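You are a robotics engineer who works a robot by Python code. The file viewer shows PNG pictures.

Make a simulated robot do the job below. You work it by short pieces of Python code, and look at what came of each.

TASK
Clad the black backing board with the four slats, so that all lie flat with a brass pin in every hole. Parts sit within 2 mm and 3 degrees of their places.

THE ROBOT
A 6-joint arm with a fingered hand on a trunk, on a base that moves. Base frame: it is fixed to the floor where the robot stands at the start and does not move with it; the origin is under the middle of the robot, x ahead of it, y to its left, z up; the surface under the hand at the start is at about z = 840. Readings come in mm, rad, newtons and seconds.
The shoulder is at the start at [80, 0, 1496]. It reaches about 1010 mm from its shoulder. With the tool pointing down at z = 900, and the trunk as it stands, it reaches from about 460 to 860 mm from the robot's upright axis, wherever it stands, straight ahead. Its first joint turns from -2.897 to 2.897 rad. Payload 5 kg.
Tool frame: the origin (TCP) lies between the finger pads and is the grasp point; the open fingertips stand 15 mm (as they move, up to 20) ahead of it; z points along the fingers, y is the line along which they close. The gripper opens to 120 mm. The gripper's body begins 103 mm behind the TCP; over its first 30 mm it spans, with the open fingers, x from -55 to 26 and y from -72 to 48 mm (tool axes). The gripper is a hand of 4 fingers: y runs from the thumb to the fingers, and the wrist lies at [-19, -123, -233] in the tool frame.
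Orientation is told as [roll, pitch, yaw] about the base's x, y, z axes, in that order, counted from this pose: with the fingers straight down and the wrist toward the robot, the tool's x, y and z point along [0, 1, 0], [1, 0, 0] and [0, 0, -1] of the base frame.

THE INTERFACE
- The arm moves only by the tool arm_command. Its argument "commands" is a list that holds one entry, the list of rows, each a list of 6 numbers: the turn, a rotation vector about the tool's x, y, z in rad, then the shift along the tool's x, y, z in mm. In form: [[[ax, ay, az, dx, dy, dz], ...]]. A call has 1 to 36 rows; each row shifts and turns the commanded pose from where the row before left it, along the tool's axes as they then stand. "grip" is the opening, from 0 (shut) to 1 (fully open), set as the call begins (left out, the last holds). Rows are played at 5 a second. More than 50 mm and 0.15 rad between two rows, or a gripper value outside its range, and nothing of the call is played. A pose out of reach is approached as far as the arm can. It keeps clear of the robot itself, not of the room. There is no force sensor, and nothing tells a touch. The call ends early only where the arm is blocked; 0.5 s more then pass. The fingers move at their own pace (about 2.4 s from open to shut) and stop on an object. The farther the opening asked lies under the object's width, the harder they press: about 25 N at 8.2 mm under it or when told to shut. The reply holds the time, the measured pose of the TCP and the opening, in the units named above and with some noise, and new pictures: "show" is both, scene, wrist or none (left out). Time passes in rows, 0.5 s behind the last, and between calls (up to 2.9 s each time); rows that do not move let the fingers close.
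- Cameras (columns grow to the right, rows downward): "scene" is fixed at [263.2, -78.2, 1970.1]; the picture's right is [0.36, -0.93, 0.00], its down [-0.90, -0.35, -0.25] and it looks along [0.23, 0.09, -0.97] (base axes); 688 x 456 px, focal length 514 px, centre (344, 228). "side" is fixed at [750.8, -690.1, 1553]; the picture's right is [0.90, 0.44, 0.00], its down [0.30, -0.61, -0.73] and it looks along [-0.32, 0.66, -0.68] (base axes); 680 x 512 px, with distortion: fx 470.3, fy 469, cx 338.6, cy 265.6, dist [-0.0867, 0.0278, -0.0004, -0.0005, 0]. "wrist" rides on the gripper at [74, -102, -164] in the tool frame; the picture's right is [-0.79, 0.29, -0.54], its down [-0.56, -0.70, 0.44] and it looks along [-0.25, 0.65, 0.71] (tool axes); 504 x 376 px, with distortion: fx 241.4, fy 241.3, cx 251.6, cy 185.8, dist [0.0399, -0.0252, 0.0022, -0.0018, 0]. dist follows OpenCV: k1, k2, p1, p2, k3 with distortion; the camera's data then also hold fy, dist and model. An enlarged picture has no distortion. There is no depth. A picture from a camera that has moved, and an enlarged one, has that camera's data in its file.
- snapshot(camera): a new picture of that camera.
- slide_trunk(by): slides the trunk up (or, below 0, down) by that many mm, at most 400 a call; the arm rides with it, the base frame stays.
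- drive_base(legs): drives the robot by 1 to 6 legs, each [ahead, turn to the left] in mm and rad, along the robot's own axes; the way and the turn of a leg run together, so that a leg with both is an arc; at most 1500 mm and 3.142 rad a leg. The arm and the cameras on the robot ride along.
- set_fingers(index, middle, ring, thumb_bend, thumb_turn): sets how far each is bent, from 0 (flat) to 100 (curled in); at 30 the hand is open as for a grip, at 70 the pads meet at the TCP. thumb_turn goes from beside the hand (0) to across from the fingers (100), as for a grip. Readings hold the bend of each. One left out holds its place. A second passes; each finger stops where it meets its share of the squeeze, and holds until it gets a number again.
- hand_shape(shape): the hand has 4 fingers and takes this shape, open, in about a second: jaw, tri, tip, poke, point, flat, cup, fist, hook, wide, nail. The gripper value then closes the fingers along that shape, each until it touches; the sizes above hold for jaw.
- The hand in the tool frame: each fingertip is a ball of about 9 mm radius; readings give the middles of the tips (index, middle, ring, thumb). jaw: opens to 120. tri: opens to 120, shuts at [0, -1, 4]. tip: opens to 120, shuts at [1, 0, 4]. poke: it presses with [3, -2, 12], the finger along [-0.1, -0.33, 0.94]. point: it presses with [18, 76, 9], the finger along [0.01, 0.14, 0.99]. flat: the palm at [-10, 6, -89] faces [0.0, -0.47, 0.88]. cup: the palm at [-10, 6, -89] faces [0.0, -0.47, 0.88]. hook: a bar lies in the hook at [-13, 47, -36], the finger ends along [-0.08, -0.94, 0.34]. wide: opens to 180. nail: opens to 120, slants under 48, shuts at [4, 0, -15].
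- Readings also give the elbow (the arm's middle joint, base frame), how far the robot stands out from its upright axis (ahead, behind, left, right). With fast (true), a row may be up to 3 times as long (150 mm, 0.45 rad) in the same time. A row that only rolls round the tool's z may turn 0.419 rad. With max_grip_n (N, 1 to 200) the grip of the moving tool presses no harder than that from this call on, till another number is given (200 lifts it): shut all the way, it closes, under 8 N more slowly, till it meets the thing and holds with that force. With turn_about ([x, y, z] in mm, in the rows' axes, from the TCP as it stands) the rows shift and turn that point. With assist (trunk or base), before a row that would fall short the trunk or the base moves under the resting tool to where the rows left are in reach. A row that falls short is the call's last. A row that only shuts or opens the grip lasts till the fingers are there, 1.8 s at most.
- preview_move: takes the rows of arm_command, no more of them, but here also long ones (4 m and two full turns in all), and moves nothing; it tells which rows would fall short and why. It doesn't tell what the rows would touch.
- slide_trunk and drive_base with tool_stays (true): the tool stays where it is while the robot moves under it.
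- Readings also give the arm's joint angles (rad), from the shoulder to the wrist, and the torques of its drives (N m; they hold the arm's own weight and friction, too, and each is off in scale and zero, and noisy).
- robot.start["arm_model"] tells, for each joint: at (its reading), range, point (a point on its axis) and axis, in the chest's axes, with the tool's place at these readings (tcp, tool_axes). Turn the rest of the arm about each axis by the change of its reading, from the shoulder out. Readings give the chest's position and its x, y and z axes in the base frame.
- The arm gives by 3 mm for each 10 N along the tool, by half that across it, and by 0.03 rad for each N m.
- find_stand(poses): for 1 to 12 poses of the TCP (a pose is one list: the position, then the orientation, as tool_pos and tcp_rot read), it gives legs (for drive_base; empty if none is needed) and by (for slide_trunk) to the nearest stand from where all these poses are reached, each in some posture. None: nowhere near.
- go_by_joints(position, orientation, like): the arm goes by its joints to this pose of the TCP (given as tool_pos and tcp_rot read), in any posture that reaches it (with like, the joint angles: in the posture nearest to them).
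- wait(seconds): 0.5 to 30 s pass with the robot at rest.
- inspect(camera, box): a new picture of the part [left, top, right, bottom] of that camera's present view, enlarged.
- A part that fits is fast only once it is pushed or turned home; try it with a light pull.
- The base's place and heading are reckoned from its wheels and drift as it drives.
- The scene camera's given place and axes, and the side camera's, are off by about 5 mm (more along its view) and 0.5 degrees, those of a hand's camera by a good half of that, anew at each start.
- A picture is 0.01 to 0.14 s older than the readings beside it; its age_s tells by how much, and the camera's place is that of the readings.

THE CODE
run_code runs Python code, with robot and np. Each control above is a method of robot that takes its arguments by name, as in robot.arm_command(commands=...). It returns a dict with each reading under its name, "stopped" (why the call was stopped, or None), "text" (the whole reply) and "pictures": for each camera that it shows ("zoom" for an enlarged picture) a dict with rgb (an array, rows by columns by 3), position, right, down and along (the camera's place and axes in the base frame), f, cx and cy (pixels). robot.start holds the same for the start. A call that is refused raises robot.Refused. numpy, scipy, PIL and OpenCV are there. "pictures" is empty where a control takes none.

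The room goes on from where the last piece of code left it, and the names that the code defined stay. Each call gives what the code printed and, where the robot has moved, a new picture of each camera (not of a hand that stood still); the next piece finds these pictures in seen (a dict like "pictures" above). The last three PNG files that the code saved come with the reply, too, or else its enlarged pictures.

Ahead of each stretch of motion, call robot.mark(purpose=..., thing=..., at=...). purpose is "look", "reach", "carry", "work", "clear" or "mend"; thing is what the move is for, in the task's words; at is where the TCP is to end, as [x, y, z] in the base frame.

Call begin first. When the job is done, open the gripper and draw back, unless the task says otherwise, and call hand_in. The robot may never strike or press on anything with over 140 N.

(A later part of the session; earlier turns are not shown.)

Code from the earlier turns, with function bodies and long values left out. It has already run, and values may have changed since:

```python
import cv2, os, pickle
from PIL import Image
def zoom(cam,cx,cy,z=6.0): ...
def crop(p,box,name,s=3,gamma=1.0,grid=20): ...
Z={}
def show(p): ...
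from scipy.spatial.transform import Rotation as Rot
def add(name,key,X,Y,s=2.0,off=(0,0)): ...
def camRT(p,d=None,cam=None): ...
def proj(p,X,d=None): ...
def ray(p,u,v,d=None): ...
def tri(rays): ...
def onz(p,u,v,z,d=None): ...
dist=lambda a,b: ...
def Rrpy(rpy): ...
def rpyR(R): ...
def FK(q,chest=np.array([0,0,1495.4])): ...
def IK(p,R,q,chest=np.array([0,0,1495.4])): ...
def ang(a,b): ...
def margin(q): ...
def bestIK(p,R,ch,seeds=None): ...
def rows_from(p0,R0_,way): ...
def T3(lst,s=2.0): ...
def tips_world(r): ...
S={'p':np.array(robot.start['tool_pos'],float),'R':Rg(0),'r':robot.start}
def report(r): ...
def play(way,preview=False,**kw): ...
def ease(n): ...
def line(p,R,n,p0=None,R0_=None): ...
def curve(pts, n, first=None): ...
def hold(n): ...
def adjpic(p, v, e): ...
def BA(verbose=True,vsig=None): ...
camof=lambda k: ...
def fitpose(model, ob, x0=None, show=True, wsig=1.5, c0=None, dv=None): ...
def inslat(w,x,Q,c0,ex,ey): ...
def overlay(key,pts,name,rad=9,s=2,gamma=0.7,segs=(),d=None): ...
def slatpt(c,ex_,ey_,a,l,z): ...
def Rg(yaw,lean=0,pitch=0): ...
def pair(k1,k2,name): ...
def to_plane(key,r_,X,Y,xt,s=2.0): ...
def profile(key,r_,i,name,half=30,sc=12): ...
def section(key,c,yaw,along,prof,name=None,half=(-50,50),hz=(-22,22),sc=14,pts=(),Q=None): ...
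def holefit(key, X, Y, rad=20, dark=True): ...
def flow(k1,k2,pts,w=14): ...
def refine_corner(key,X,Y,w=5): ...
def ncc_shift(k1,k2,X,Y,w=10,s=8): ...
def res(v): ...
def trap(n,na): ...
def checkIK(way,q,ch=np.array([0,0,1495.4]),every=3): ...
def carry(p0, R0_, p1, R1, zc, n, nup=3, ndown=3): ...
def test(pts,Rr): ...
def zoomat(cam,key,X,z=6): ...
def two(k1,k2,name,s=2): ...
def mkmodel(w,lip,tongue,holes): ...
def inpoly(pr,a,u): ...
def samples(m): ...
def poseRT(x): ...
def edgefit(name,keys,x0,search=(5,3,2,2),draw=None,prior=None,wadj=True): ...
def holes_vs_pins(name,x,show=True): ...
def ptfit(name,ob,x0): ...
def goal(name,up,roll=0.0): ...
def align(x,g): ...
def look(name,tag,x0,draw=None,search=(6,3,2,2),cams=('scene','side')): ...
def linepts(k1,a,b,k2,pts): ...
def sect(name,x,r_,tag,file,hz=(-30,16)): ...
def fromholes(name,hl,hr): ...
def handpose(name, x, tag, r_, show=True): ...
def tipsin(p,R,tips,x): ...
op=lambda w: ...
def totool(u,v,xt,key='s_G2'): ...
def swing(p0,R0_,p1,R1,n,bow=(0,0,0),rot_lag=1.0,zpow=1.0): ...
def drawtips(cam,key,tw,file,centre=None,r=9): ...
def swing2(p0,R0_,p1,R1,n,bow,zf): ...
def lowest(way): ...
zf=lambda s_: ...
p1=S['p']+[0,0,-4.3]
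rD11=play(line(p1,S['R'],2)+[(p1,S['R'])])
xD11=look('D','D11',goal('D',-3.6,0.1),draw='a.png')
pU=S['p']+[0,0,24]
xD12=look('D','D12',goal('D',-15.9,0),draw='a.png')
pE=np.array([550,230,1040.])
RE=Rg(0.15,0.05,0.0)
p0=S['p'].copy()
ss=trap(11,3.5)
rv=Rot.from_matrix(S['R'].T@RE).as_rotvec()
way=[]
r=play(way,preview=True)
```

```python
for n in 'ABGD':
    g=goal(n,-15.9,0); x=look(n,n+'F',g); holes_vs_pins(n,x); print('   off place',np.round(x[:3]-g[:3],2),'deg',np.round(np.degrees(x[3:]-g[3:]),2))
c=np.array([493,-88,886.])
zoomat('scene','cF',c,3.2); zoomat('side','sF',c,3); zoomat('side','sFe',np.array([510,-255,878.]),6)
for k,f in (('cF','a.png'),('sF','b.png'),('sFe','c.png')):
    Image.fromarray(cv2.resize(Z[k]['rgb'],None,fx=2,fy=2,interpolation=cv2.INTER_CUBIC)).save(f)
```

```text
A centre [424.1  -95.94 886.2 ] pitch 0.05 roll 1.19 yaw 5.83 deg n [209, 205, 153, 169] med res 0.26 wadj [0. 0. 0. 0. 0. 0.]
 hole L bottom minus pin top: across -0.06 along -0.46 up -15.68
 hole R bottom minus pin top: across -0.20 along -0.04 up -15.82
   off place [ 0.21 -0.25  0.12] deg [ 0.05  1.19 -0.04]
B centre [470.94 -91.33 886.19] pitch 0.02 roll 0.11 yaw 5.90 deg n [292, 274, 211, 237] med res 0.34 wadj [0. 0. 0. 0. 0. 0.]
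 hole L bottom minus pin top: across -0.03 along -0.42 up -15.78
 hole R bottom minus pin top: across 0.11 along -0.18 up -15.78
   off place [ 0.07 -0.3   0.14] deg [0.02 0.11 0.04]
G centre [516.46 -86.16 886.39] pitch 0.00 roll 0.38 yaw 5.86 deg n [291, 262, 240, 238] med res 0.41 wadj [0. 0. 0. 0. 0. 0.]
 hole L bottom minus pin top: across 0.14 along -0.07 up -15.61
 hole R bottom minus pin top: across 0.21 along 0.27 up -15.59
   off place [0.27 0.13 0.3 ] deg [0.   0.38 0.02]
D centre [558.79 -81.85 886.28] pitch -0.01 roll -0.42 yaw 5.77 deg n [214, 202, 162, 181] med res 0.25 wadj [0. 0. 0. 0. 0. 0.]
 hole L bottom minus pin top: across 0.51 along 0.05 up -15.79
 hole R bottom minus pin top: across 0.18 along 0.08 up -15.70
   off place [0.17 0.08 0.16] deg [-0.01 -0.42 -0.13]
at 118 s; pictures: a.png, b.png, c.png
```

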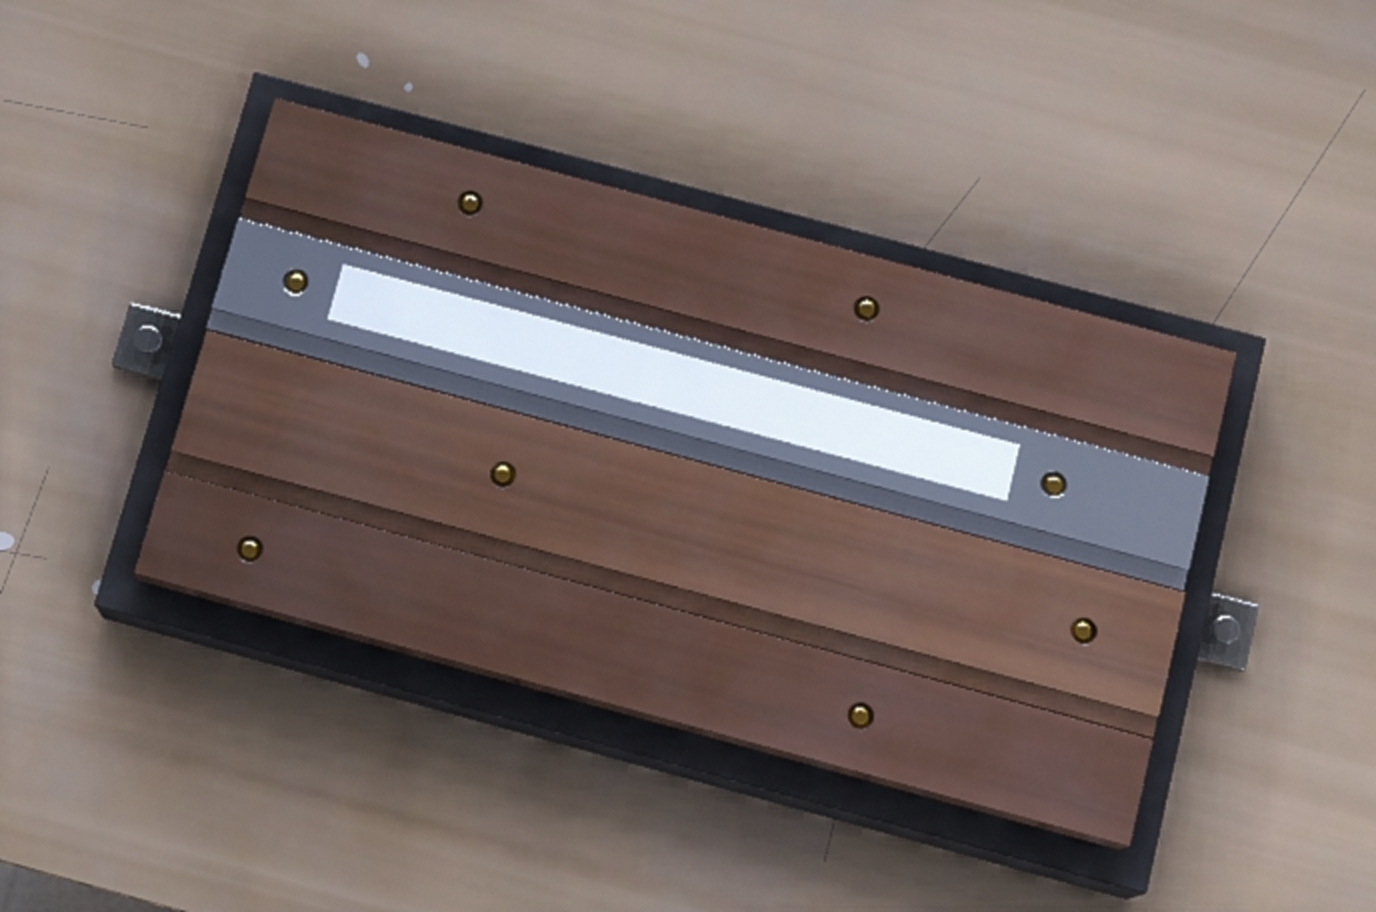

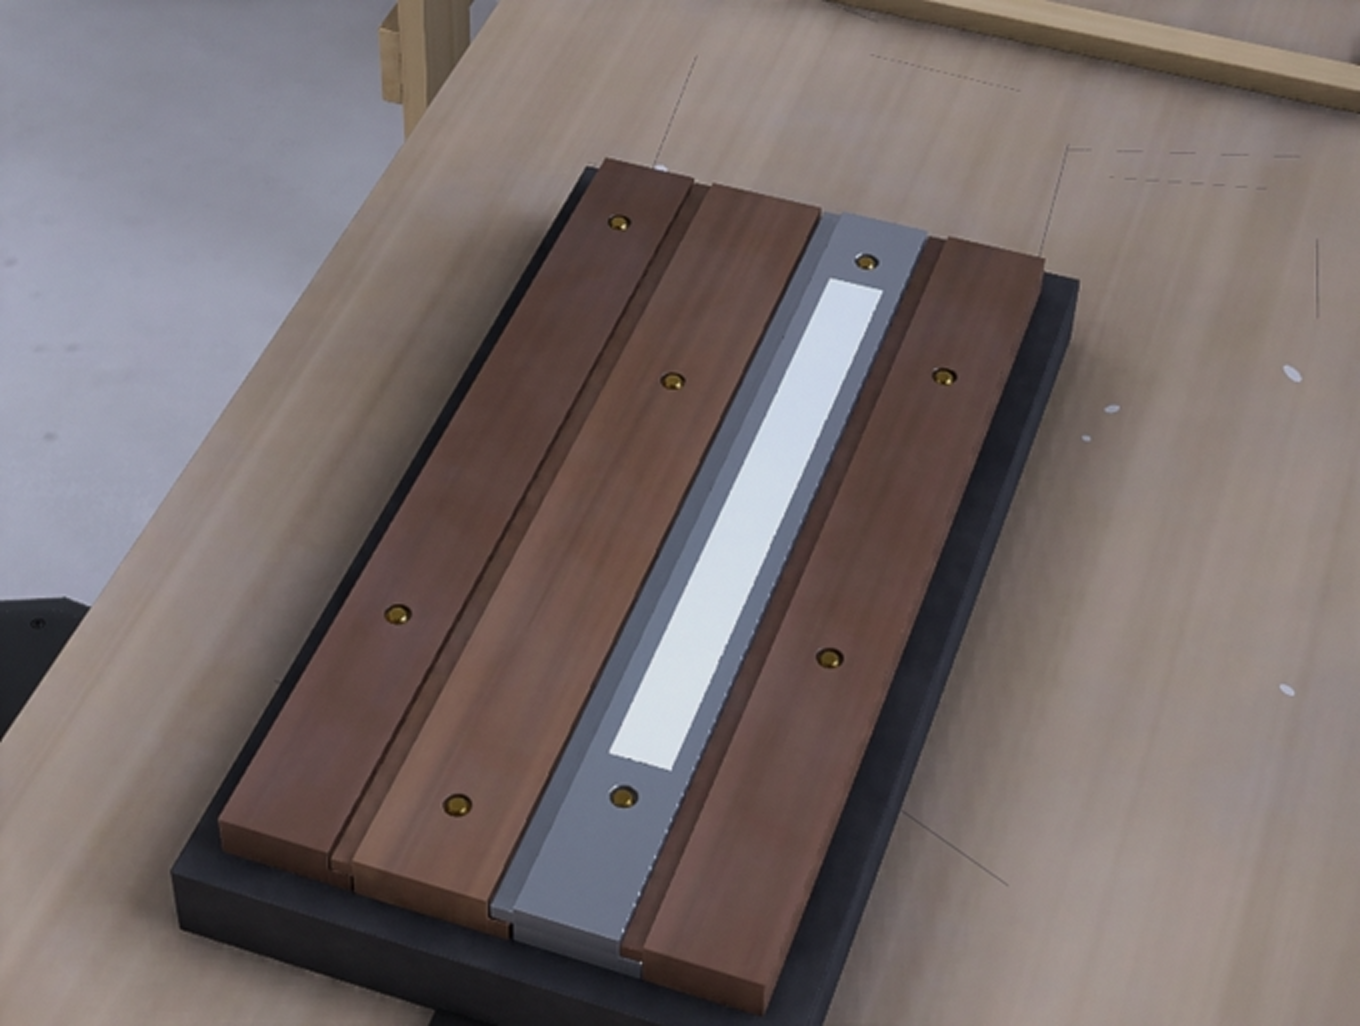

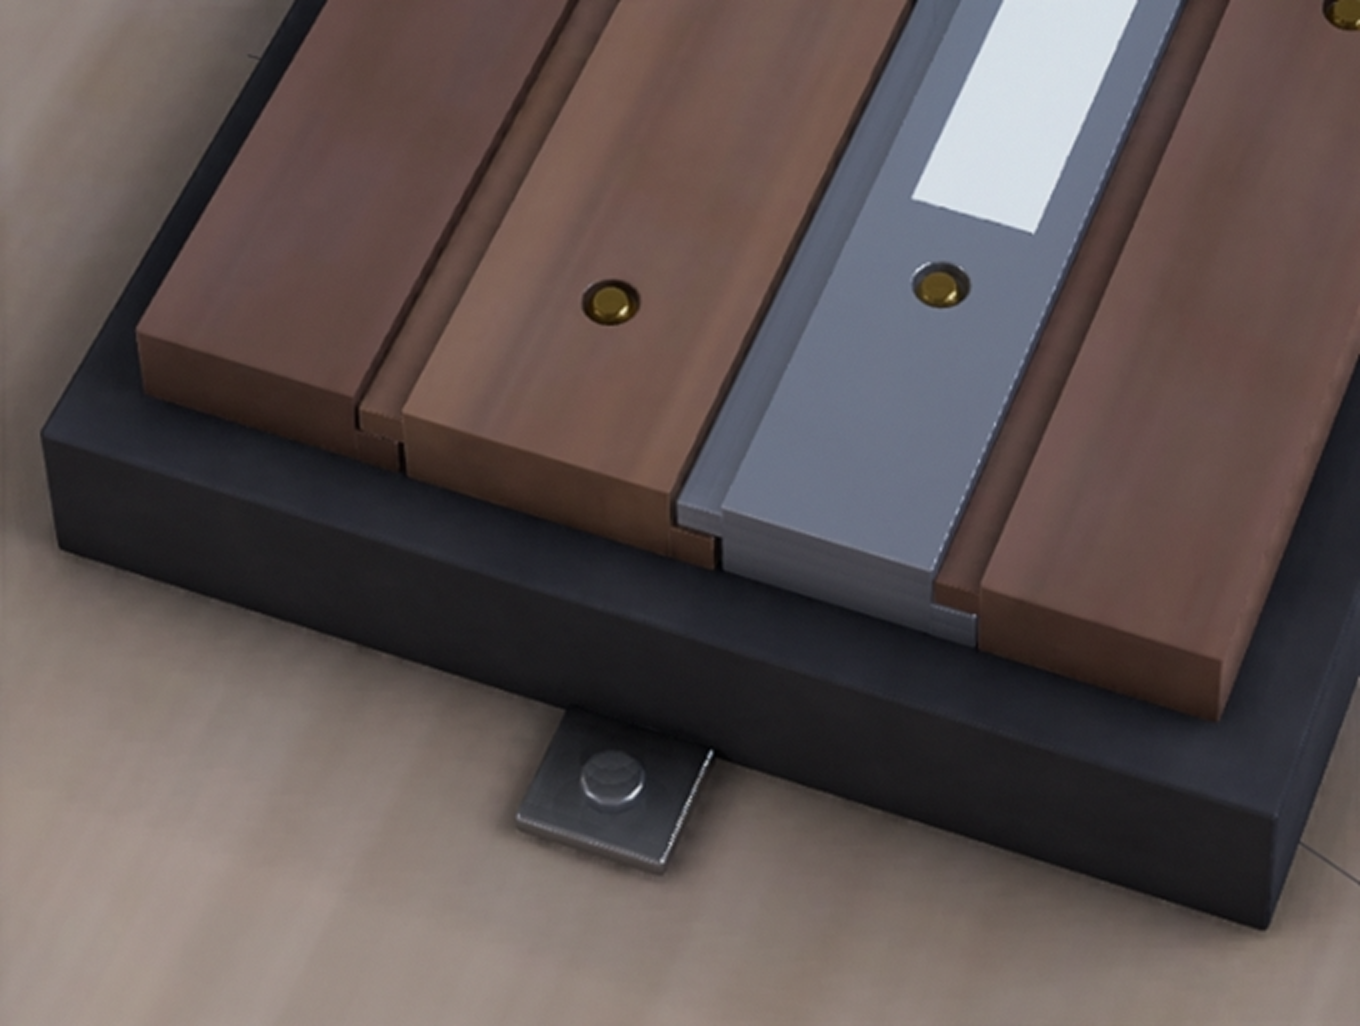

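Request:
hand_in()

```text
Handed in.
```

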